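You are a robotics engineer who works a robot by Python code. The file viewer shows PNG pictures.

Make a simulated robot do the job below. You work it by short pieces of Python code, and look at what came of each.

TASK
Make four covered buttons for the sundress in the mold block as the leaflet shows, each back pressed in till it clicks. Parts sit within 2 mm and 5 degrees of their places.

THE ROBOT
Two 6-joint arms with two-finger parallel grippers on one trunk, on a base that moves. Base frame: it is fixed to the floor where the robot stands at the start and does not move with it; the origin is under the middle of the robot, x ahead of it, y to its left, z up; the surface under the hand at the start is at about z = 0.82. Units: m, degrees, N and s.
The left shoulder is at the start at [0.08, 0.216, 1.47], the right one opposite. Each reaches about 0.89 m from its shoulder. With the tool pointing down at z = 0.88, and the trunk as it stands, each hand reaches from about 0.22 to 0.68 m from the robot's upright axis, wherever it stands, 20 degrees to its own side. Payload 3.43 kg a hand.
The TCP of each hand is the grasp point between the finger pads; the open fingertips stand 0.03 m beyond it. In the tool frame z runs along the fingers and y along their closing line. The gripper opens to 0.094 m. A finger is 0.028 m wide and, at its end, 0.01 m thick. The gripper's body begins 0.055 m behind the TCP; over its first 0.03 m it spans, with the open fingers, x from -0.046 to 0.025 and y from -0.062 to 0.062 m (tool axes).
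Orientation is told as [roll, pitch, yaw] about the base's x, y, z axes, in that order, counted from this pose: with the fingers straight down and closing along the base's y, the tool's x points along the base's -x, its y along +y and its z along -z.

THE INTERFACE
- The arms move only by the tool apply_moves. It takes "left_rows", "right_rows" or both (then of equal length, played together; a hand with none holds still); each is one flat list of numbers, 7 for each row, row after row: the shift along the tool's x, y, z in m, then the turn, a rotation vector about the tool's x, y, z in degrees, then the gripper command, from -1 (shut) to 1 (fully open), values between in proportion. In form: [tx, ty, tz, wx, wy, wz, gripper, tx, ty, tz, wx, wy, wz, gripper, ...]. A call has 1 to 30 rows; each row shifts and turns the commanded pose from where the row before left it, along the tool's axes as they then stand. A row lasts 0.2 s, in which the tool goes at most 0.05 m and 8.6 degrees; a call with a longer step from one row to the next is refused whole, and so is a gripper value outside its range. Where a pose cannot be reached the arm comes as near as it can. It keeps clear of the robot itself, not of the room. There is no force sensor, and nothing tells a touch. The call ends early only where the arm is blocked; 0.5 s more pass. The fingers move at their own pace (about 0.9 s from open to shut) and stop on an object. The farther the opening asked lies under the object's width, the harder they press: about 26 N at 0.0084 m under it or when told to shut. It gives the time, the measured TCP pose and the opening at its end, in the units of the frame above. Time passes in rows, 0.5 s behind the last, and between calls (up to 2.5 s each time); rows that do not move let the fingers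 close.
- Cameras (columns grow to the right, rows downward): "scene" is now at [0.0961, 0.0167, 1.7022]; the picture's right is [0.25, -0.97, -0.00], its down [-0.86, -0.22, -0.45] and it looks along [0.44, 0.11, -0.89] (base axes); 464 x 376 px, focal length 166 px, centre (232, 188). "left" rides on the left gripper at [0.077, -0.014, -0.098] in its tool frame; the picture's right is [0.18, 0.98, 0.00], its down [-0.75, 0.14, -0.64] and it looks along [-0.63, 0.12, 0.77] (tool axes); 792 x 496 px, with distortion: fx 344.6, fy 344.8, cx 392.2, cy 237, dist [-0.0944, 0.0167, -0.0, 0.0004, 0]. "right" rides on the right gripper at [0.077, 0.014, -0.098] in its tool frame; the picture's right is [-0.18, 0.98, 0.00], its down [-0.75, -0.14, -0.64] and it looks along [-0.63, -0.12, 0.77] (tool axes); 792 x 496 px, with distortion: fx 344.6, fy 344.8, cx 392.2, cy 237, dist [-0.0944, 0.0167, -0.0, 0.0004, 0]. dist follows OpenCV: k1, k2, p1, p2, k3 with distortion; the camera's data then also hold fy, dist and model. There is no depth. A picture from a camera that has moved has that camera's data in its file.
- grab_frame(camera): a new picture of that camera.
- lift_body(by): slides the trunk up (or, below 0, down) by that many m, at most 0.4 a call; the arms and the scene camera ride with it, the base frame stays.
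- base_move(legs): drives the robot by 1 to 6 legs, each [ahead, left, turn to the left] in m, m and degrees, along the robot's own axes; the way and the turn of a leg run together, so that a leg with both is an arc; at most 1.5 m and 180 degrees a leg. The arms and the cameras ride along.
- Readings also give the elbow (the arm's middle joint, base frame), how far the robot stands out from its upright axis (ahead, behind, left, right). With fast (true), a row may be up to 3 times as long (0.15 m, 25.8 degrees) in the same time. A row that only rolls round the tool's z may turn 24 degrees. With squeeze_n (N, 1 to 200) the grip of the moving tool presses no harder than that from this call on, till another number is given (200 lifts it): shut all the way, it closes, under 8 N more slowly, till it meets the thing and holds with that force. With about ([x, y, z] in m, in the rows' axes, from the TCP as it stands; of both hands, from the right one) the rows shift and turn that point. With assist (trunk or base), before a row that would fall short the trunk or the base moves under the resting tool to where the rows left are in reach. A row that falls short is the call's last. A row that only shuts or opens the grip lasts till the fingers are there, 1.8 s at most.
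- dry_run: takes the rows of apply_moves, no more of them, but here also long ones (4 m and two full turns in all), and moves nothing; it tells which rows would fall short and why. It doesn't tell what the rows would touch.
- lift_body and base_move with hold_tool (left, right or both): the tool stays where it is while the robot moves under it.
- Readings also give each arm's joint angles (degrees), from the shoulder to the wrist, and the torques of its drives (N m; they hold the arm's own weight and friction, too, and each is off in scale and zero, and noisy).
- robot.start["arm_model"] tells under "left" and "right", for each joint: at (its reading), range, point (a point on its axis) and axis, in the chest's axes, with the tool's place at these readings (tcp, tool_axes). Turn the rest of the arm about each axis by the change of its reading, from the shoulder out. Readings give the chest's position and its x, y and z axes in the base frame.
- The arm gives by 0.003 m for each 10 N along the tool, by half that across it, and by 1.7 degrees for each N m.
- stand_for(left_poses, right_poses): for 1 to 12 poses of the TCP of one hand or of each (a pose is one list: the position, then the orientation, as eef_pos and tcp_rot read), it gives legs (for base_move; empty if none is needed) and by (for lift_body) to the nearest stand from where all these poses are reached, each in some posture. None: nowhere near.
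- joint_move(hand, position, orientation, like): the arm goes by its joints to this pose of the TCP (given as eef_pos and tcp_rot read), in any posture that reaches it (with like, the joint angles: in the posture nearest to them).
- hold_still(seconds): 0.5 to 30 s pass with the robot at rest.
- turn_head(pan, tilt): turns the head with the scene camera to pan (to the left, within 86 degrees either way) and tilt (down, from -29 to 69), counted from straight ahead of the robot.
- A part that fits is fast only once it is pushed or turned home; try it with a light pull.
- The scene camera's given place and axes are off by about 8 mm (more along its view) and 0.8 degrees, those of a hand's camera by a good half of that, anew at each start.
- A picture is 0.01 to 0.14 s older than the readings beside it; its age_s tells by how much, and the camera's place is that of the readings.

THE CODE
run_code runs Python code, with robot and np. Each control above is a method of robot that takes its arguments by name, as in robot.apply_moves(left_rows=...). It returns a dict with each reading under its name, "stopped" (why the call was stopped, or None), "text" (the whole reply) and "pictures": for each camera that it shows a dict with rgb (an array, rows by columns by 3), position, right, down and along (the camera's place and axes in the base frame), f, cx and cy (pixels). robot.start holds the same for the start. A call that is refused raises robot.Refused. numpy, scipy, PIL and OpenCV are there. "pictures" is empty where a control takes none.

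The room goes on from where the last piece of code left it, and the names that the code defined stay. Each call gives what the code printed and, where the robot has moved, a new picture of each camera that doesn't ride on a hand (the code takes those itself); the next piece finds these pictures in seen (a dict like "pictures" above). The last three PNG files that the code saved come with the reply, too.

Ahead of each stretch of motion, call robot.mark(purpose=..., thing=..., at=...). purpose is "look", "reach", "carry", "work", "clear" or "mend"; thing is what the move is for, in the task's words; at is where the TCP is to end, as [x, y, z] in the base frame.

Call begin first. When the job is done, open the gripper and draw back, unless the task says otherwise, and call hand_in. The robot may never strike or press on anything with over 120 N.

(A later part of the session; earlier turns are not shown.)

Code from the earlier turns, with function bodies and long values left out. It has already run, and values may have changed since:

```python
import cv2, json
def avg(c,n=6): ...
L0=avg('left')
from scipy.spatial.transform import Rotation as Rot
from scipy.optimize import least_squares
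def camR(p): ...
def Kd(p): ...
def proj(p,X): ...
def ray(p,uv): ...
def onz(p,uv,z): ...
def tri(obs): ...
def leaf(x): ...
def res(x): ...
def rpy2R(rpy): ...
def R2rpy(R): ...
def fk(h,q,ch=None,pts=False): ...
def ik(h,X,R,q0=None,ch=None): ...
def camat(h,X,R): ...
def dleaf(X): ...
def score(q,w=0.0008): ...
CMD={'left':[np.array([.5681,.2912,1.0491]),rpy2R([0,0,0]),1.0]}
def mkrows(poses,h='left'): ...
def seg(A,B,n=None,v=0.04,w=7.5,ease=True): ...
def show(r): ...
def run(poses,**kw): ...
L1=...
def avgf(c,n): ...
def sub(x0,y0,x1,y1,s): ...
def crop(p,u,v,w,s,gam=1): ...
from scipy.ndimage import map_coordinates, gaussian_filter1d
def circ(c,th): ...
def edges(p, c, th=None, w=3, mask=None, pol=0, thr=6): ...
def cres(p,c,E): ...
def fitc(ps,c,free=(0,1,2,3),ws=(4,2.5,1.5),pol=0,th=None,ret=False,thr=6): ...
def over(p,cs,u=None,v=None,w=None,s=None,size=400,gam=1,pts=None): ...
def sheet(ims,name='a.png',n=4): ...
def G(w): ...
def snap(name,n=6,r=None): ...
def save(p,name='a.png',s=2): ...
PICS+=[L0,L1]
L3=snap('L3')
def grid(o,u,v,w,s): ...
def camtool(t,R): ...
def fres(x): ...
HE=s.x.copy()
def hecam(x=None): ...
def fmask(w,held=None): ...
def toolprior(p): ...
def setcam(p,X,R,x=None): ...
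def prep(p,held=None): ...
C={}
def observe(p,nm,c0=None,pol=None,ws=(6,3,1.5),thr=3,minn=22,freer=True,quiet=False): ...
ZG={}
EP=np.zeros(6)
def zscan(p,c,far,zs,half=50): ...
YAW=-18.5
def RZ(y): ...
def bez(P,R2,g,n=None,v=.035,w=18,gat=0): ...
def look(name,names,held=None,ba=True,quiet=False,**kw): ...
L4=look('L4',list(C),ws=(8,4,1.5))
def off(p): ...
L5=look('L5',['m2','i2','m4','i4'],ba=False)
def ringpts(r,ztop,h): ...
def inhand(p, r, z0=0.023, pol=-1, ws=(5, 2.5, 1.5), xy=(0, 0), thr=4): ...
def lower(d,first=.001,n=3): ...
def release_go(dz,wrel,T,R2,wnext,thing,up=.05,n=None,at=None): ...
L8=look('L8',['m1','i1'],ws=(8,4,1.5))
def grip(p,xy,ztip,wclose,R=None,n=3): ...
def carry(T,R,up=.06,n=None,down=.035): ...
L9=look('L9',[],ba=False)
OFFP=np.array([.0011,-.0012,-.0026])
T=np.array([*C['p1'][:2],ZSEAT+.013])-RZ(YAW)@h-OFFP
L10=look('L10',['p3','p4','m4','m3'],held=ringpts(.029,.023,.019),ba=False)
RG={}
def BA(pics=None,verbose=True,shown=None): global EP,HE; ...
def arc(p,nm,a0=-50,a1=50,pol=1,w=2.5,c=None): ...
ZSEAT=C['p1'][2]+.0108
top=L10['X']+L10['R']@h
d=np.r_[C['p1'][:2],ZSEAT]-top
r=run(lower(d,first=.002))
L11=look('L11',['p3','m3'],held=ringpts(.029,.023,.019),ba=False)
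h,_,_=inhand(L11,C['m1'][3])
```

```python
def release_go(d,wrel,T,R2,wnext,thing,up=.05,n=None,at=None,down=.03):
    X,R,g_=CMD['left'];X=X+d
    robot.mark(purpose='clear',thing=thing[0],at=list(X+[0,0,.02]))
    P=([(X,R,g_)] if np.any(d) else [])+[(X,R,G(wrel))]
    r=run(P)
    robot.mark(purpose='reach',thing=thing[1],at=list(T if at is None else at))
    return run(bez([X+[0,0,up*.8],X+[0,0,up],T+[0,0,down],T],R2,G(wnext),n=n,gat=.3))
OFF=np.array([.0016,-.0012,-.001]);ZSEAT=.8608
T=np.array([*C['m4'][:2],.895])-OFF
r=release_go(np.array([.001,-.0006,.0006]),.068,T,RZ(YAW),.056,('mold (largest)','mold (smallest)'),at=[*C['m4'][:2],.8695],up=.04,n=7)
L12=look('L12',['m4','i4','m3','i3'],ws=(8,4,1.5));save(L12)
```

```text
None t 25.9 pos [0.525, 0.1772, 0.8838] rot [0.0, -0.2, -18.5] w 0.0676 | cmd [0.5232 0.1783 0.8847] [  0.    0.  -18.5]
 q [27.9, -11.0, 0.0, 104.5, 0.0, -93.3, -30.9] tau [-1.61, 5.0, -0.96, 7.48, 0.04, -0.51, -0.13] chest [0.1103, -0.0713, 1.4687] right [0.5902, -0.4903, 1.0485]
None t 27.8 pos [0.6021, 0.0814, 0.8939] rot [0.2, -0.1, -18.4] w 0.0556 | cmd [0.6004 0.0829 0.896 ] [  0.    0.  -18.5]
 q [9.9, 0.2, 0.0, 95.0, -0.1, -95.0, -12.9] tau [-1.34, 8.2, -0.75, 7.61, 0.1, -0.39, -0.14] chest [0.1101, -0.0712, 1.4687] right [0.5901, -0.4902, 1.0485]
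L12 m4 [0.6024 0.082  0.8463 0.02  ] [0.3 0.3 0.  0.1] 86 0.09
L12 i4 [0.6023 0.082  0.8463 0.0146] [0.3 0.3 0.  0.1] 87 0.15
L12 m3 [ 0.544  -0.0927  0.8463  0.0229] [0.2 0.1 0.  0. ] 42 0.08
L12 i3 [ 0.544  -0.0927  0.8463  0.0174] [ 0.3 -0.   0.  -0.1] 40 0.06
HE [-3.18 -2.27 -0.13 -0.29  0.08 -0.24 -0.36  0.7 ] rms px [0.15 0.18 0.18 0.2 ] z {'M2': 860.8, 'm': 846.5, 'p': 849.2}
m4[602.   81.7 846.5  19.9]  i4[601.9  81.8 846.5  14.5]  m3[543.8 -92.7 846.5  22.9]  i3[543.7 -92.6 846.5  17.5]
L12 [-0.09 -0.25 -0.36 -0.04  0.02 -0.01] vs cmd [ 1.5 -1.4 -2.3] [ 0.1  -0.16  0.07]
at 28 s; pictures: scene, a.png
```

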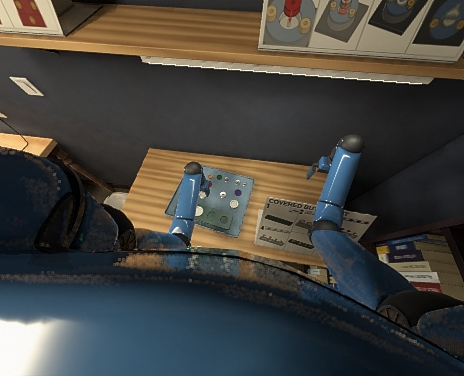

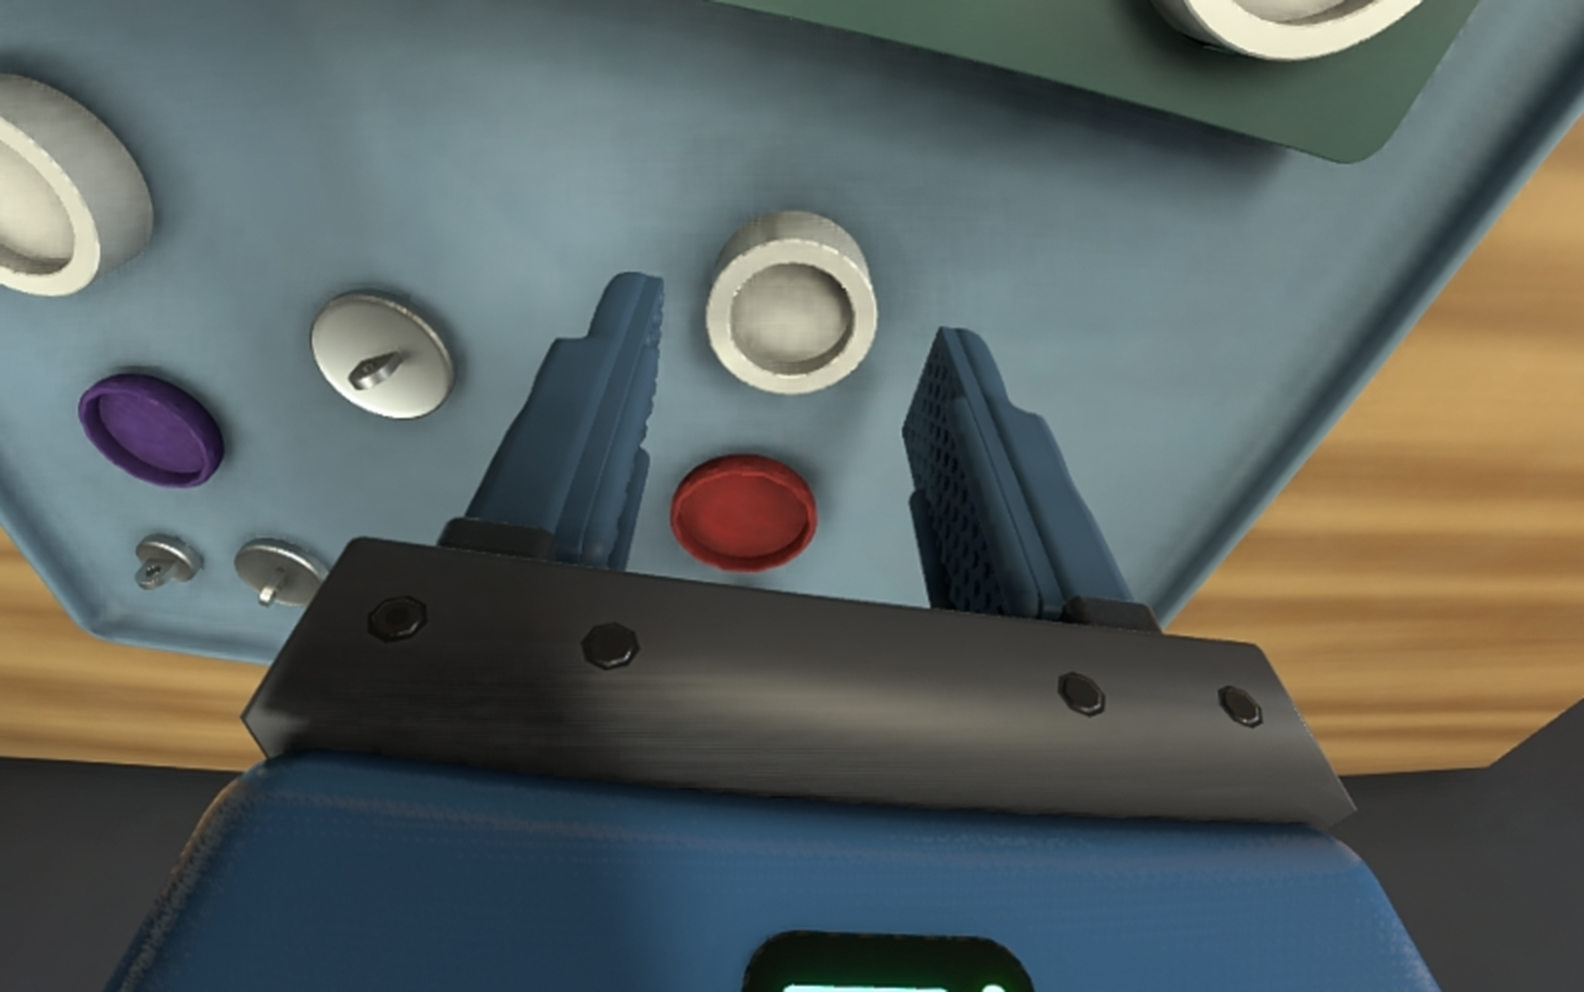

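```python
def grip(p,xy,ztip,wclose,R=None,n=3,o=None):
    R=CMD['left'][1] if R is None else R;g_=CMD['left'][2]
    o=(off(p)+OFF)/2 if o is None else o
    T=np.array([*xy,ztip+.03])-o
    P=bez([T+[0,0,.008],T],R,g_,n=n)
    return run(P+[(T,R,g_),(T,R,G(wclose))])
def carry(T,R,up=.06,n=None,down=.03,g=None):
    X=CMD['left'][0];g=CMD['left'][2] if g is None else g
    P=bez([X+[0,0,up],X+[0,0,up],T+[0,0,down],T+[0,0,.005]],R,g,n=n)
    return run(P+[(T+[0,0,.002],R,g),(T,R,g)])
r=grip(L12,C['m4'][:2],C['m4'][2]-.007,.033)
assert abs(r['left_gripper_width']-.0393)<.002
L13=look('L13',[],ba=False);h,_,_=inhand(L13,C['m4'][3])
robot.mark(purpose='carry',thing='mold (smallest)',at=[*C['p4'][:2],.884])
OFFP=np.array([.0014,-.0011,-.0014])
T=np.array([*C['p4'][:2],ZSEAT+.013])-RZ(YAW)@h-OFFP
r=carry(T,RZ(YAW),up=.06)
L14=look('L14',['p3','m3','i3'],held=ringpts(.020,.023,.02),ba=False)
observe(L14,'M2',pol=-1);observe(L14,'I2',pol=1);arc(L14,'p4');BA();save(L14)
h,_,_=inhand(L14,C['m4'][3])
print('mold top',L14['X']+L14['R']@h,'pocket',C['p4'])
```

```text
None t 29.7 pos [0.6005, 0.082, 0.8699] rot [0.2, -0.1, -18.4] w 0.0392 | cmd [0.6005 0.083  0.8711] [  0.    0.  -18.5]
 q [9.8, 0.3, 0.0, 90.6, -0.1, -90.7, -12.8] tau [-1.22, 8.2, -1.19, 7.41, 0.01, -0.47, -0.1] chest [0.1104, -0.0713, 1.4687] right [0.5903, -0.4903, 1.0484]
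in hand (fwd,left,up) mm [  0.77   0.06 -23.05] ([59], 0.09) with tilt [  0.6    0.03 -22.75  -0.41   0.29]
None t 32.5 pos [0.454, -0.0401, 0.8958] rot [0.2, 0.0, -18.4] w 0.0392 | cmd [ 0.4509 -0.0379  0.8983] [  0.    0.  -18.5]
 q [-21.5, -15.3, 0.0, 110.4, -0.1, -95.1, 18.5] tau [-1.12, 3.36, -0.92, 7.47, 0.01, -0.52, -0.21] chest [0.1103, -0.0714, 1.4687] right [0.5902, -0.4903, 1.0484]
L14 p3 [0.4753 0.0271 0.8492 0.0239] [ 0.  -0.2  0.  -0. ] 60 0.09
L14 M2 [0.4996 0.0988 0.8608 0.0259] [-0.3 -1.2  0.   0. ] 84 0.13
L14 I2 [0.4995 0.0988 0.8608 0.0204] [-0.3 -1.4  0.  -0.1] 89 0.11
arc p4 25 0.44 0.18
HE [-3.15 -2.37 -0.18 -0.32  0.08 -0.25 -0.35  0.72] rms px [0.18 0.18 0.2  0.21] z {'M2': 860.3, 'm': 846.4, 'p': 849.2}
p3[475.3  27.3 849.2  23.9]  M2[500.   99.6 860.3  26. ]  I2[500.   99.7 860.3  20.5]  p4[453.1 -39.1 849.2  20.8]
L14 [-0.18  0.15  0.24 -0.05  0.03 -0.01] vs cmd [ 2.2 -2.  -1.8] [ 0.1  -0.04  0.08]
in hand (fwd,left,up) mm [  0.7    0.11 -22.8 ] ([58], 0.1) with tilt [  0.53   0.08 -22.51  -0.38   0.28]
mold top [ 0.4538 -0.04    0.8737] pocket [ 0.4531 -0.0391  0.8492  0.0208]
at 32 s; pictures: scene, a.png
```

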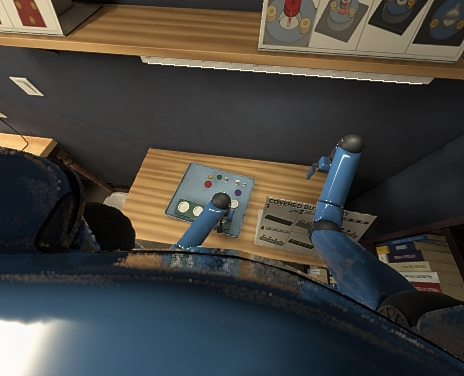

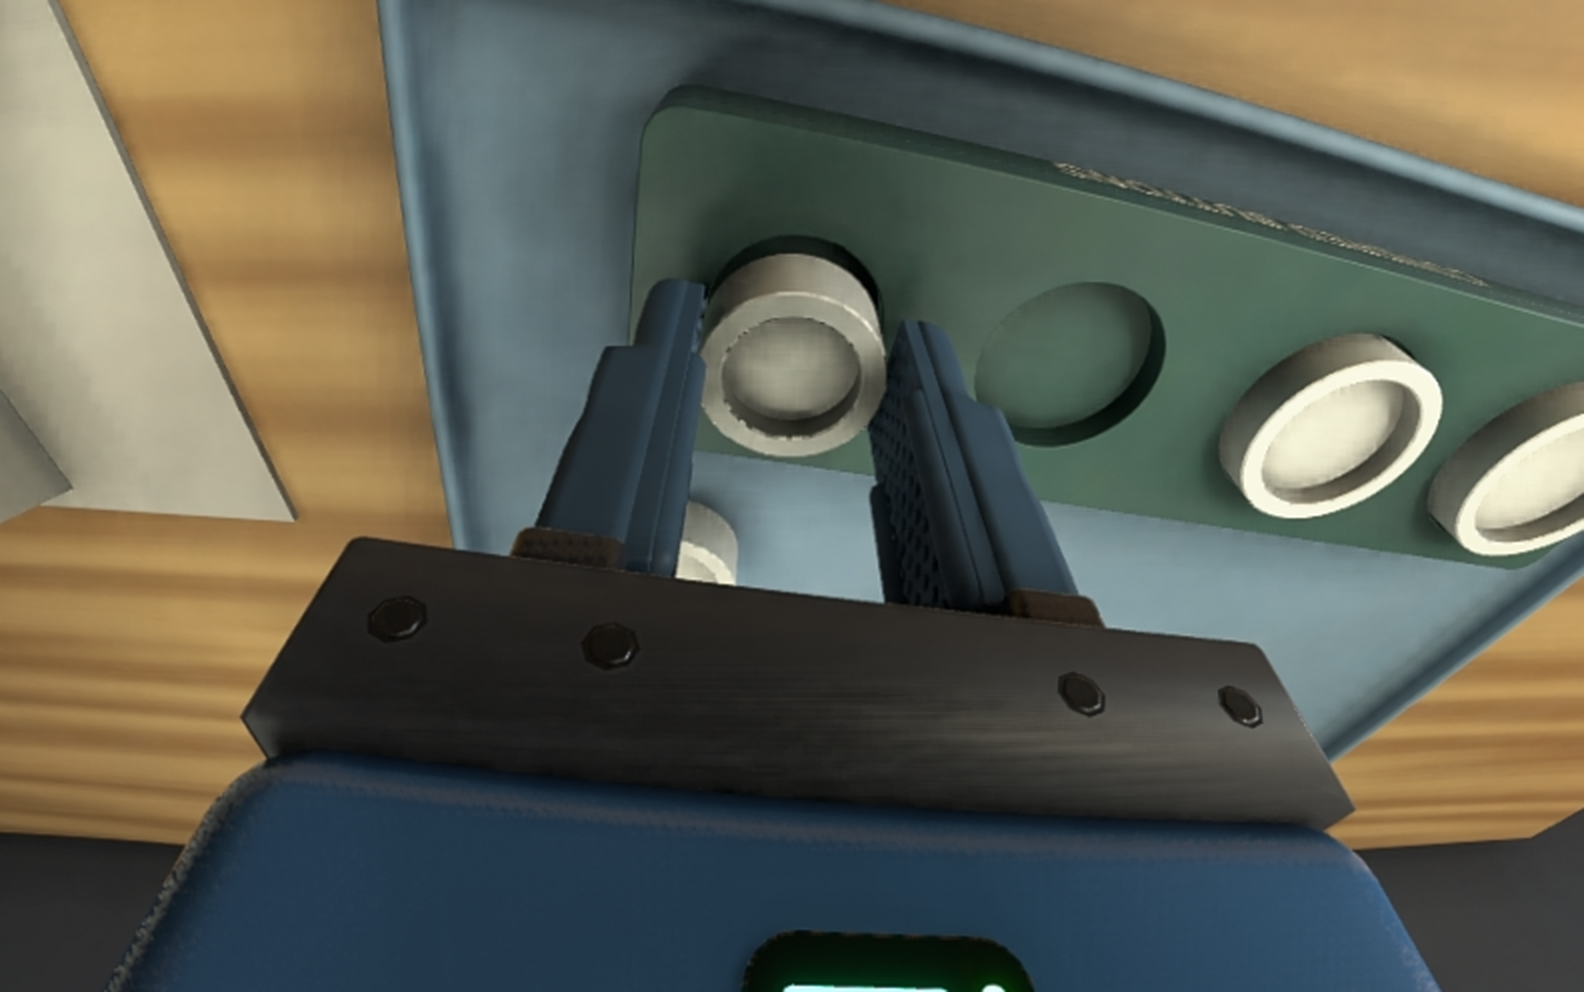

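```python
top=L14['X']+L14['R']@h
d=np.r_[C['p4'][:2],.8606]-top;d[:2]*=.8;print(d)
r=run(lower(d,first=.002))
C['M1']=np.array([*C['p1'][:2],ZSEAT,C['m1'][3]]);C['I1']=np.array([*C['p1'][:2],ZSEAT,C['i1'][3]])
L15=look('L15',['p3'],held=ringpts(.020,.023,.02),ba=False)
for k in '21': observe(L15,'M'+k,pol=-1);observe(L15,'I'+k,pol=1)
observe(L14,'M1',pol=-1);observe(L14,'I1',pol=1)
BA();save(L15)
h,_,_=inhand(L15,C['m4'][3])
print('mold top',L15['X']+L15['R']@h,'pocket',C['p4'])
```

```text
[-0.0006  0.0007 -0.0131]
None t 33.7 pos [0.4525, -0.0387, 0.8844] rot [0.2, 0.0, -18.4] w 0.0392 | cmd [ 0.4503 -0.0372  0.8852] [  0.    0.  -18.5]
 q [-21.3, -15.5, 0.0, 108.3, -0.1, -92.7, 18.3] tau [-1.37, 3.54, -0.86, 7.68, 0.0, -0.46, -0.14] chest [0.1103, -0.0714, 1.4687] right [0.5903, -0.4904, 1.0484]
L15 p3 [0.4759 0.0272 0.8492 0.0241] [ 0.6 -0.1  0.   0.2] 58 0.1
L15 M2 [0.5009 0.1    0.8603 0.0262] [0.8 0.3 0.  0.2] 87 0.19
L15 I2 [0.5008 0.0999 0.8603 0.0206] [0.8 0.2 0.  0.1] 84 0.13
L15 M1 [0.5254 0.1783 0.8608 0.0296] [-0.   1.1  0.   0.7] 42 0.1
L15 I1 [0.526  0.1773 0.8608 0.023 ] [ 0.6  0.1  0.  -0.5] 34 0.1
L14 M1 [0.5246 0.1774 0.8608 0.0292] [-0.8  0.2  0.   0.3] 50 0.09
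L14 I1 [0.5249 0.1767 0.8608 0.0231] [-0.5 -0.4  0.  -0.4] 45 0.13
HE [-3.17 -2.32 -0.12 -0.3   0.08 -0.26 -0.36  0.7 ] rms px [0.18 0.19 0.21 0.24] z {'M1': 860.6, 'M2': 860.2, 'm': 846.3, 'p': 849.2}
p3[475.3  27.2 849.2  23.9]  M2[500.1  99.6 860.2  26. ]  I2[500.   99.6 860.2  20.5]  M1[524.8 177.1 860.6  28.9]  I1[524.8 177.1 860.6  23.5]
L15 [-0.18  0.25 -0.32 -0.06  0.04  0.01] vs cmd [ 2.  -1.4 -1.6] [ 0.04 -0.08  0.07]
in hand (fwd,left,up) mm [  0.78   0.08 -22.95] ([59], 0.1) with tilt [  0.72   0.09 -22.84  -0.57   0.1 ]
mold top [ 0.4531 -0.0387  0.8607] pocket [ 0.4531 -0.0392  0.8492  0.0208]
at 34 s; pictures: scene, a.png
```

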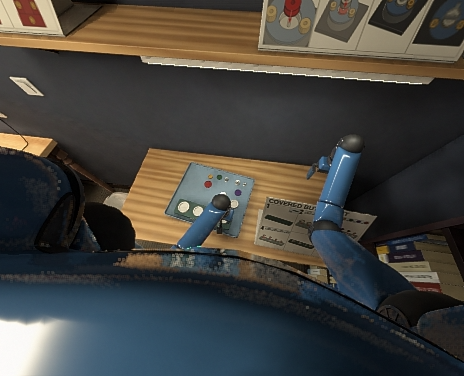

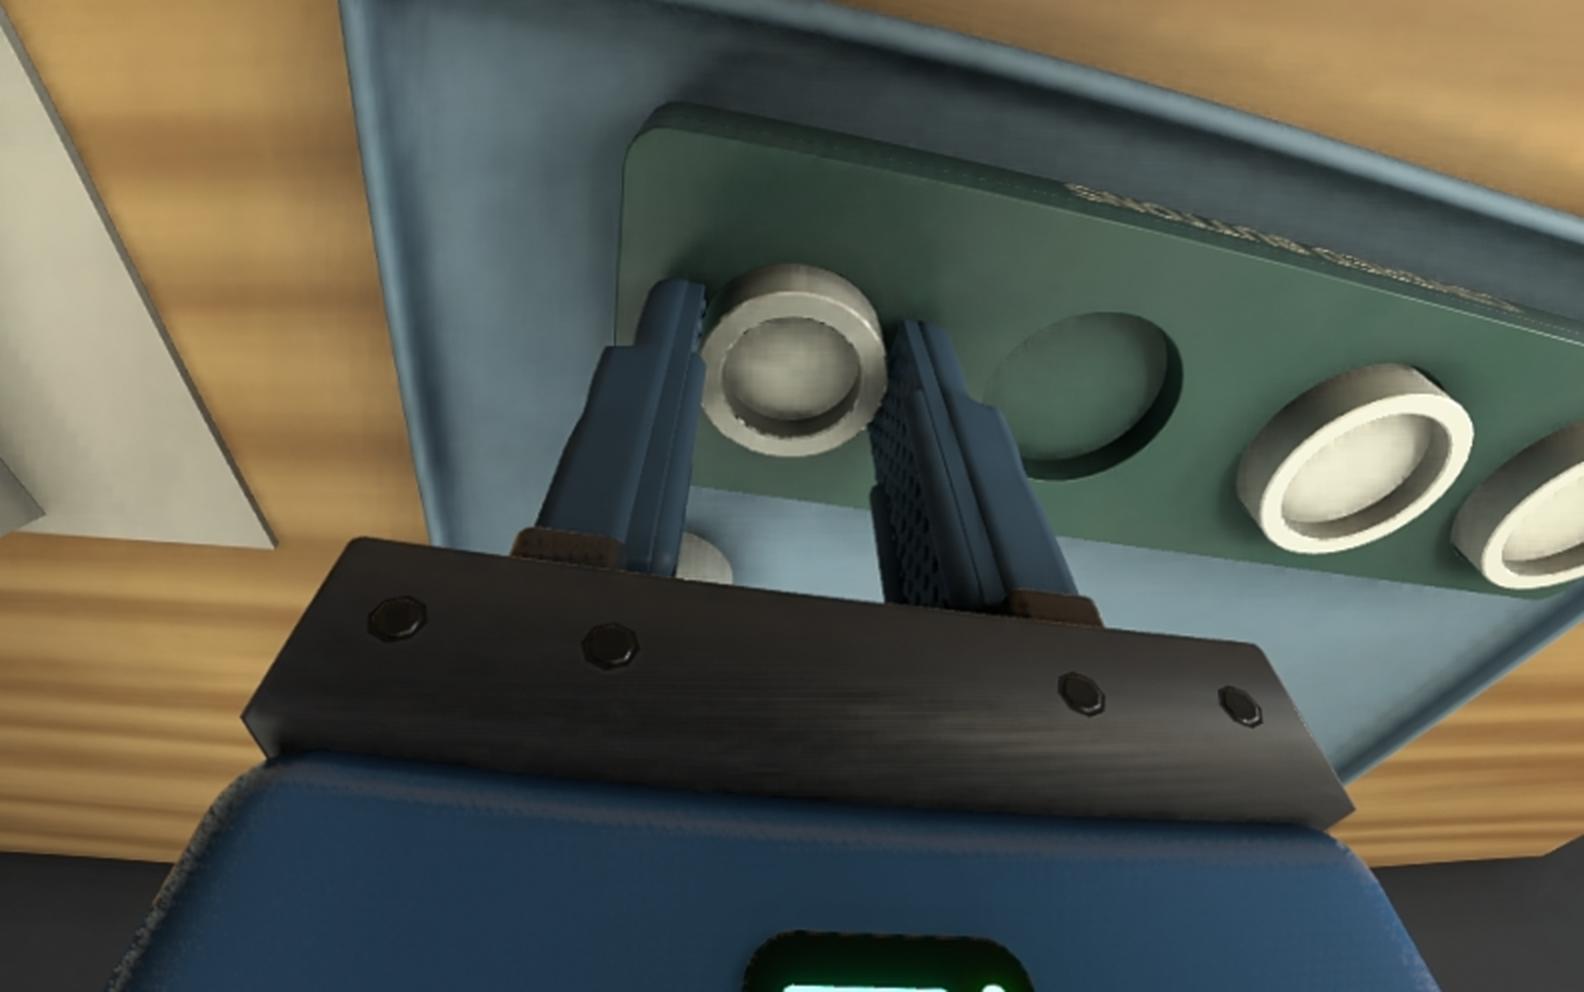

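```python
OFF=np.array([.0018,-.0013,-.0014])
T=np.array([*C['m3'][:2],.895])-OFF
r=release_go(np.array([0,-.0002,-.0005]),.052,T,RZ(YAW),.062,('mold (smallest)','mold (second smallest)'),at=[*C['m3'][:2],.8695],up=.035,n=7,down=.025)
L16=look('L16',['m3','i3'],ws=(8,4,1.5));save(L16)
```

```text
None t 34.7 pos [0.4527, -0.0387, 0.8841] rot [0.2, 0.0, -18.4] w 0.0523 | cmd [ 0.4503 -0.0374  0.8847] [  0.    0.  -18.5]
 q [-21.3, -15.5, 0.0, 108.2, -0.1, -92.7, 18.3] tau [-1.68, 4.23, -0.78, 7.47, 0.09, -0.48, -0.13] chest [0.1102, -0.0713, 1.4687] right [0.5902, -0.4903, 1.0484]
None t 36.5 pos [0.5416, -0.0923, 0.894] rot [0.2, 0.0, -18.4] w 0.0622 | cmd [ 0.5421 -0.0915  0.8964] [  0.    0.  -18.5]
 q [-19.6, 1.1, 0.0, 94.0, -0.1, -95.2, 16.6] tau [-1.09, 9.21, -0.64, 7.01, -0.02, -0.5, -0.16] chest [0.1106, -0.0715, 1.4687] right [0.5904, -0.4904, 1.0483]
L16 m3 [ 0.5431 -0.0925  0.8463  0.0229] [-0.8  0.3  0.  -0. ] 82 0.13
L16 i3 [ 0.543  -0.0925  0.8463  0.0175] [-0.8  0.2  0.   0. ] 79 0.15
HE [-3.14 -2.31 -0.2  -0.31  0.08 -0.24 -0.35  0.72] rms px [0.19 0.21 0.24 0.19] z {'M1': 860.7, 'M2': 860.3, 'm': 846.4, 'p': 849.3}
m3[543.7 -92.7 846.4  22.9]  i3[543.6 -92.6 846.4  17.5]
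L16 [ 0.59 -0.16  0.13  0.01  0.   -0.  ] vs cmd [ 1.2 -1.5 -2.3] [ 0.2  -0.04  0.1 ]
at 37 s; pictures: scene, a.png
```

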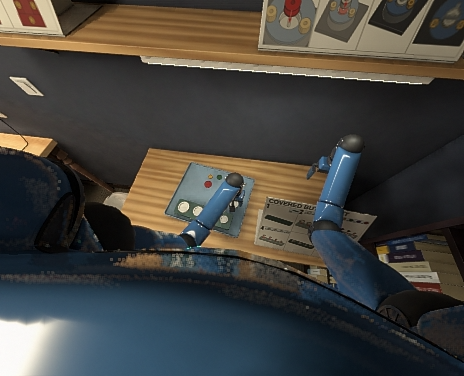

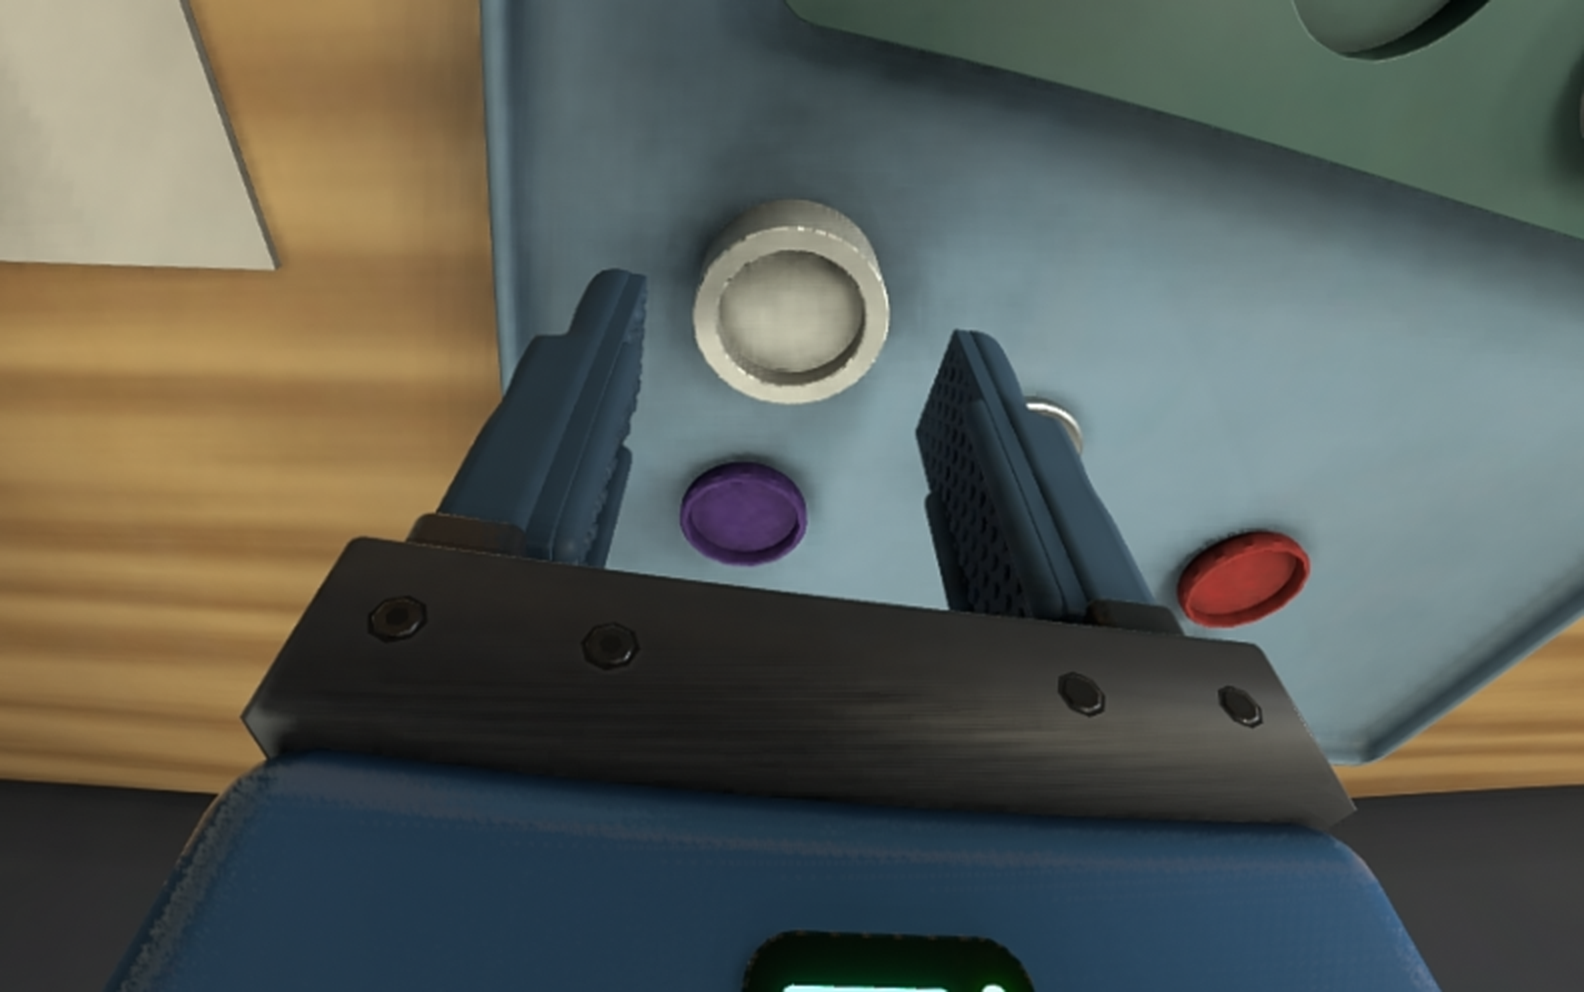

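```python
r=grip(L16,C['m3'][:2],C['m3'][2]-.007,.039)
assert abs(r['left_gripper_width']-.0453)<.002
L17=look('L17',[],ba=False);h,_,_=inhand(L17,C['m3'][3])
robot.mark(purpose='carry',thing='mold (second smallest)',at=[*C['p3'][:2],.884])
OFFP=np.array([.0018,-.0013,-.0016])
T=np.array([*C['p3'][:2],ZSEAT+.013])-RZ(YAW)@h-OFFP
r=carry(T,RZ(YAW),up=.065)
C['M4']=np.array([*C['p4'][:2],ZSEAT,C['m4'][3]]);C['I4']=np.array([*C['p4'][:2],ZSEAT,C['i4'][3]])
L18=look('L18',[],held=ringpts(.023,.023,.02),ba=False)
for k in '214': observe(L18,'M'+k,pol=-1);observe(L18,'I'+k,pol=1)
arc(L18,'p3');BA();save(L18)
h,_,_=inhand(L18,C['m3'][3])
print('mold top',L18['X']+L18['R']@h,'pocket',C['p3'])
```

```text
None t 38.9 pos [0.5424, -0.0929, 0.8694] rot [0.2, 0.0, -18.4] w 0.0453 | cmd [ 0.5422 -0.0913  0.8712] [  0.    0.  -18.5]
 q [-19.6, 1.4, 0.0, 89.3, -0.1, -90.7, 16.7] tau [-0.98, 8.63, -1.34, 6.9, 0.04, -0.43, -0.17] chest [0.1101, -0.0713, 1.4687] right [0.5902, -0.4903, 1.0485]
in hand (fwd,left,up) mm [ -0.27   0.12 -22.97] ([60], 0.12) with tilt [ -0.35   0.1  -22.83  -0.35   0.13]
None t 41.3 pos [0.4746, 0.027, 0.8976] rot [0.2, 0.0, -18.4] w 0.0453 | cmd [0.4736 0.0284 0.8984] [  0.    0.  -18.5]
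 q [-5.8, -17.5, 0.0, 112.4, -0.1, -94.9, 2.9] tau [-1.32, 3.46, -1.03, 7.56, 0.04, -0.54, -0.11] chest [0.1102, -0.0712, 1.4687] right [0.5902, -0.4902, 1.0485]
L18 M2 [0.4995 0.0997 0.8603 0.026 ] [-0.5  0.1  0.   0.1] 60 0.07
L18 I2 [0.4993 0.0997 0.8603 0.0206] [-0.6  0.   0.   0. ] 60 0.11
L18 M1 [0.5244 0.1776 0.8607 0.029 ] [-0.4  0.4  0.   0.1] 86 0.15
L18 I1 [0.5242 0.1776 0.8607 0.0235] [-0.5  0.4  0.  -0. ] 83 0.11
L18 M4 [ 0.4527 -0.0382  0.8608  0.0199] [-0.3  0.9  0.  -0. ] 68 0.13
L18 I4 [ 0.4526 -0.0381  0.8608  0.0146] [-0.4  1.   0.   0. ] 78 0.16
arc p3 25 -0.71 0.22
HE [-3.14 -2.28 -0.21 -0.3   0.08 -0.23 -0.35  0.72] rms px [0.21 0.24 0.19 0.19] z {'M1': 860.4, 'M2': 860.2, 'M4': 861.0, 'm': 846.4, 'p': 849.2}
M2[500.   99.6 860.2  26. ]  I2[499.9  99.7 860.2  20.5]  M1[525.1 177.6 860.4  29. ]  I1[525.  177.6 860.4  23.5]  M4[452.9 -38.2 861.   19.9]  I4[452.8 -38.1 861.   14.5]  p3[475.2  27.3 849.2  23.9]
L18 [ 0.36  0.01  0.12 -0.06  0.05 -0.1 ] vs cmd [ 1.  -1.6 -0.3] [ 0.07 -0.    0.04]
in hand (fwd,left,up) mm [ -0.25   0.09 -23.01] ([60], 0.09) with tilt [ -0.3    0.08 -22.92  -0.36   0.07]
mold top [0.4744 0.027  0.875 ] pocket [0.4752 0.0273 0.8492 0.0239]
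at 41 s; pictures: scene, a.png
```

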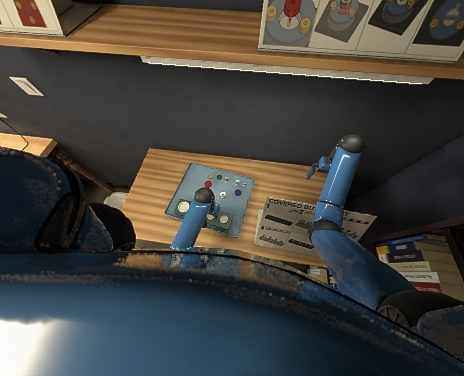

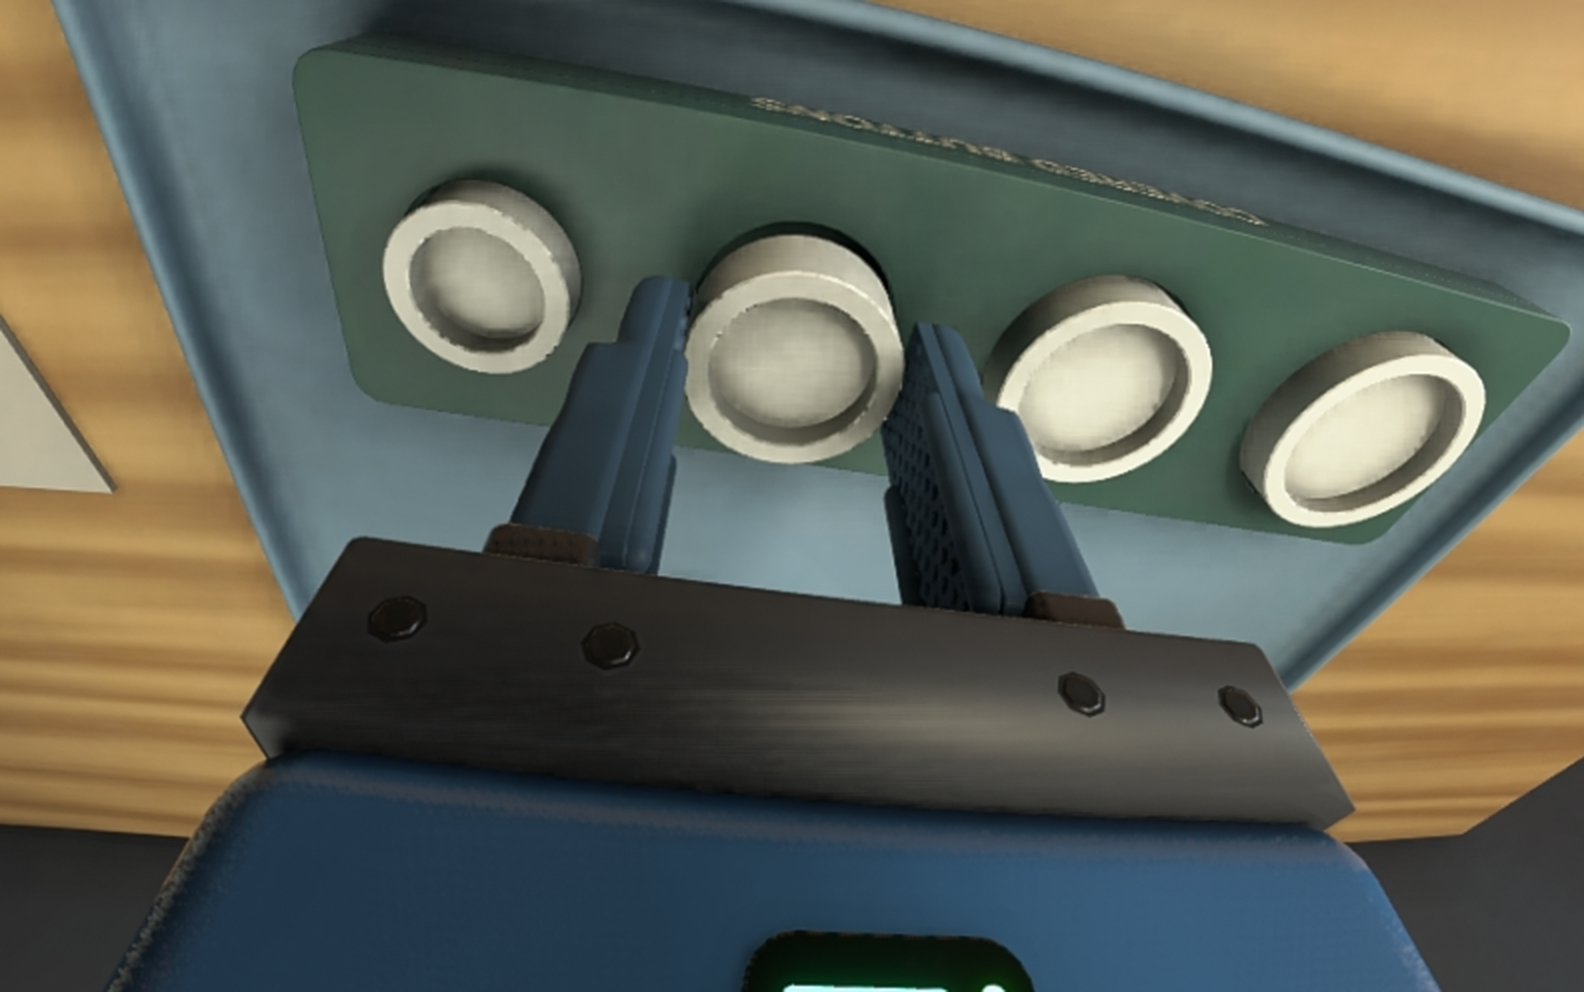

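```python
top=L18['X']+L18['R']@h
d=np.r_[C['p3'][:2],.8608]-top;d[:2]*=.6;print(d)
r=run(lower(d,first=.002))
L19=look('L19',[],held=ringpts(.023,.023,.02),ba=False)
for k in '214': observe(L19,'M'+k,pol=-1,quiet=True);observe(L19,'I'+k,pol=1,quiet=True)
BA()
h,_,_=inhand(L19,C['m3'][3])
print('mold top',L19['X']+L19['R']@h,'pocket',C['p3'])
S={}
for n,obs,r_ in [('s1',[(L12,(372,257)),(L16,(622,290)),(L3,(348,230))],.0225),('s2',[(L12,(75,215)),(L16,(372,258)),(L3,(153,202))],.0195),('s3',[(L8,(112,125)),(L0,(96.5,171.5))],.0165),('s4',[(L8,(213,116)),(L0,(145,182.5)),(L3,(348,269))],.0135)]:
    X,e=tri(obs);S[n]=np.r_[X,r_];print(n,X,e)
ims=[]
for p,n in [(L12,'s1'),(L16,'s1'),(L8,'s1'),(L5,'s1'),(L12,'s2'),(L16,'s2'),(L11,'s2'),(L1,'s2'),(L8,'s3'),(L8,'s4'),(L3,'s4'),(L0,'s3')]:
    ims.append(over(p,[S[n]],gam=.6))
sheet(ims)
```

```text
[ 0.0004  0.0002 -0.0142]
None t 42.4 pos [0.4734, 0.0261, 0.8834] rot [0.2, 0.0, -18.4] w 0.0453 | cmd [0.4741 0.0286 0.8841] [  0.    0.  -18.5]
 q [-5.7, -17.4, 0.0, 109.8, -0.1, -92.4, 2.7] tau [-1.08, 3.81, -0.78, 7.81, 0.08, -0.54, -0.17] chest [0.1102, -0.0713, 1.4687] right [0.5902, -0.4903, 1.0485]
HE [-3.21 -2.24 -0.18 -0.29  0.1  -0.23 -0.36  0.71] rms px [0.24 0.19 0.19 0.21] z {'M1': 860.3, 'M2': 860.1, 'M4': 860.8, 'm': 846.3, 'p': 849.2}
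M2[499.9  99.6 860.1  26. ]  I2[499.9  99.6 860.1  20.5]  M1[525.1 177.6 860.3  29. ]  I1[525.  177.5 860.3  23.5]  M4[452.9 -38.3 860.8  19.9]  I4[452.9 -38.2 860.8  14.5]
L19 [ 0.59  0.35  0.2  -0.06  0.07 -0.01] vs cmd [ 0.7 -1.2 -0.4] [ 0.09 -0.01  0.08]
in hand (fwd,left,up) mm [ -0.22   0.09 -23.03] ([60], 0.08) with tilt [ -0.2    0.1  -23.06  -0.23  -0.05]
mold top [0.4746 0.0276 0.8607] pocket [0.4752 0.0273 0.8492 0.0239]
s1 [0.6729 0.0578 0.8335] [array([0.2, 0. ]), array([ 0. , -0.2]), array([-0.2,  0.1])]
s2 [ 0.6144 -0.1165  0.8337] [array([0.4, 0.4]), array([ 0.3, -0.7]), array([-0.5,  0.2])]
s3 [ 0.7204 -0.0095  0.8316] [array([ 0.4, -0.2]), array([-0.2,  0. ])]
s4 [0.7246 0.0462 0.8337] [array([-0.5, -0.7]), array([0.5, 0.3]), array([-0.4,  0.1])]
at 42 s; pictures: scene, a.png
```

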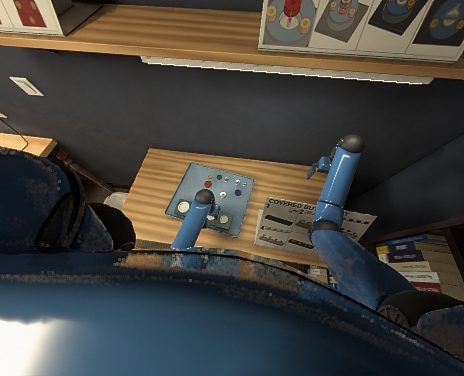

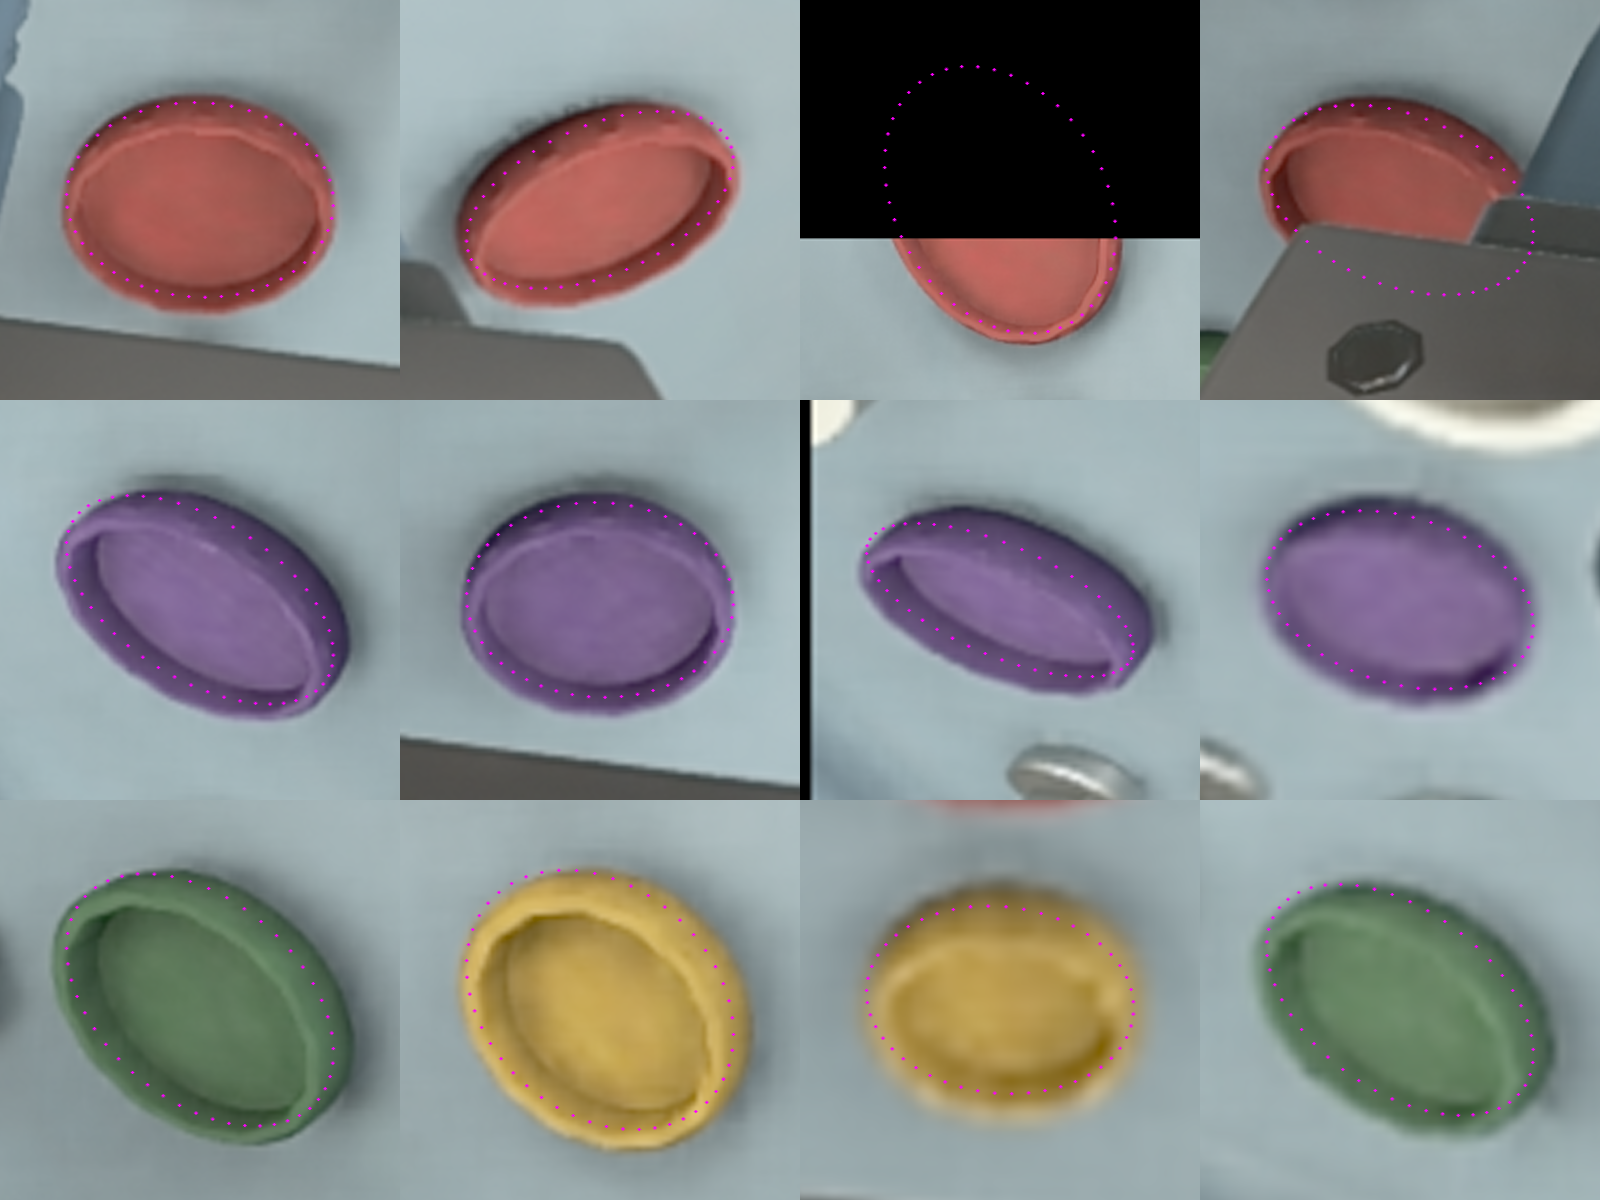

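```python
TH=np.linspace(0,2*np.pi,120,endpoint=False)
def hull(p,cx,cy,prof):
    q=proj(p,np.vstack([circ([cx,cy,z,r_],TH) for r_,z in prof]))
    i=cv2.convexHull(q.astype(np.float32),returnPoints=False)[:,0];return q[i]
def sdist(H,E):
    a=H;b=np.roll(H,-1,0);t=b-a;L=np.linalg.norm(t,axis=1);k=L>1e-6;a=a[k];t=t[k]/L[k,None];n=np.c_[t[:,1],-t[:,0]]
    n*=np.sign(((a-H.mean(0))*n).sum(1))[:,None]
    return (E@n.T-(a*n).sum(1)).max(1)
def sil(p,H,w=4,n=80,mode='rgb',thr=3,mask=None):
    Hc=np.vstack([H,H[:1]]);s_=np.r_[0,np.cumsum(np.linalg.norm(np.diff(Hc,axis=0),axis=1))]
    at=lambda a:np.c_[np.interp(a%s_[-1],s_,Hc[:,0]),np.interp(a%s_[-1],s_,Hc[:,1])]
    a=np.linspace(0,s_[-1],n,endpoint=False);uv=at(a);tn_=at(a+1.5)-at(a-1.5);tn_/=np.linalg.norm(tn_,axis=1,keepdims=True)
    nn=np.c_[tn_[:,1],-tn_[:,0]];nn*=np.sign(((uv-H.mean(0))*nn).sum(1))[:,None]
    s=np.arange(-w-1,w+1.01,.2);im=p['rgb'].astype(np.float32);pr=0
    for dt in (-1,0,1):
        Q=uv[:,None]+nn[:,None]*s[None,:,None]+tn_[:,None]*dt
        pr=pr+np.stack([map_coordinates(im[...,k],[Q[...,1]-.5,Q[...,0]-.5],order=1,mode='nearest') for k in range(3)],-1)/3
    gr=gaussian_filter1d(pr,2.5,axis=1,order=1)*5;mag=np.linalg.norm(gr,axis=2)/np.sqrt(3)
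    k=mag[:,5:-5].argmax(1)+5;i=np.arange(n);a,b,d=mag[i,k-1],mag[i,k],mag[i,k+1];ok=(b>=a)&(b>=d)&(b>thr)
    E=uv+nn*(s[k]+.1*(a-d)/np.minimum(a-2*b+d,-1e-9))[:,None]
    ok&=(uv[:,0]>3)&(uv[:,0]<789)&(uv[:,1]>3)&(uv[:,1]<493)
    mask=p['mask'] if mask is None else mask
    ok&=mask[np.clip(uv[:,1],0,495).astype(int),np.clip(uv[:,0],0,791).astype(int)]>0
    return E[ok]
SN=['s1','s2','s3','s4']
def sprof(R,y): return [(R-y[0],y[1]),(R,y[2]),(R,y[3]),(R-y[4],y[5])]
x=np.r_[np.concatenate([S[n][[0,1,3]]*1000+[0,0,.4] for n in SN]),[1.5,828,831,835,1.2,837]]
use=[L0,L1,L3,L4,L5,L8,L10,L11,L12,L16]
for w in (3,2):
    obs=[]
    for i,n in enumerate(SN):
        for p in use:
            c=x[3*i:3*i+3]/1000
            if (np.r_[c[:2],.83]-p['position'])@p['along']/np.linalg.norm(np.r_[c[:2],.83]-p['position'])<.55: continue
            E=sil(p,hull(p,c[0],c[1],sprof(c[2],x[12:]/1000)),w=w,n=60)
            if len(E)>25: obs.append((i,p,E))
    x0=x.copy()
    def f(x): return np.concatenate([sdist(hull(p,*x[3*i:3*i+2]/1000,sprof(x[3*i+2]/1000,x[12:]/1000)),E) for i,p,E in obs]+[(x[12:]-x0[12:])*.1])
    s=least_squares(f,x,loss='cauchy',f_scale=.5,diff_step=1e-5,max_nfev=15);x=s.x
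    print(x[:12].reshape(4,3).round(2),x[12:].round(2),np.median(abs(s.fun)),[(i,p['name']) for i,p,E in obs])
SP=x[12:]/1000
for i,n in enumerate(SN): S[n]=np.array([x[3*i],x[3*i+1],x[17],x[3*i+2]])/1000
ims=[]
for p,n in [(L12,'s1'),(L16,'s1'),(L12,'s2'),(L11,'s2'),(L8,'s3'),(L8,'s4'),(L16,'s2'),(L10,'s2')]:
    c=S[n];ims.append(over(p,[[c[0],c[1],z,r_] for r_,z in sprof(c[3],SP)],gam=.6))
sheet(ims)
```

```text
[[ 674.16   57.53   22.88]
 [ 615.74 -116.97   19.91]
 [ 720.78   -8.07   16.98]
 [ 725.23   46.33   13.61]] [  1.7  827.83 830.77 835.73   1.32 837.05] 0.16789448654929728 [(0, 'L0'), (0, 'L3'), (0, 'L12'), (0, 'L16'), (1, 'L1'), (1, 'L3'), (1, 'L10'), (1, 'L11'), (1, 'L12'), (1, 'L16'), (2, 'L0'), (2, 'L8'), (3, 'L0'), (3, 'L3'), (3, 'L8')]
[[ 674.17   57.53   22.87]
 [ 615.75 -116.98   19.9 ]
 [ 720.8    -8.06   17.  ]
 [ 725.26   46.31   13.61]] [  1.75 827.79 830.66 835.72   1.33 837.05] 0.158912091883451 [(0, 'L0'), (0, 'L3'), (0, 'L12'), (0, 'L16'), (1, 'L1'), (1, 'L3'), (1, 'L10'), (1, 'L11'), (1, 'L12'), (1, 'L16'), (2, 'L0'), (2, 'L8'), (3, 'L0'), (3, 'L3'), (3, 'L8')]
at 42 s; pictures: a.png
```

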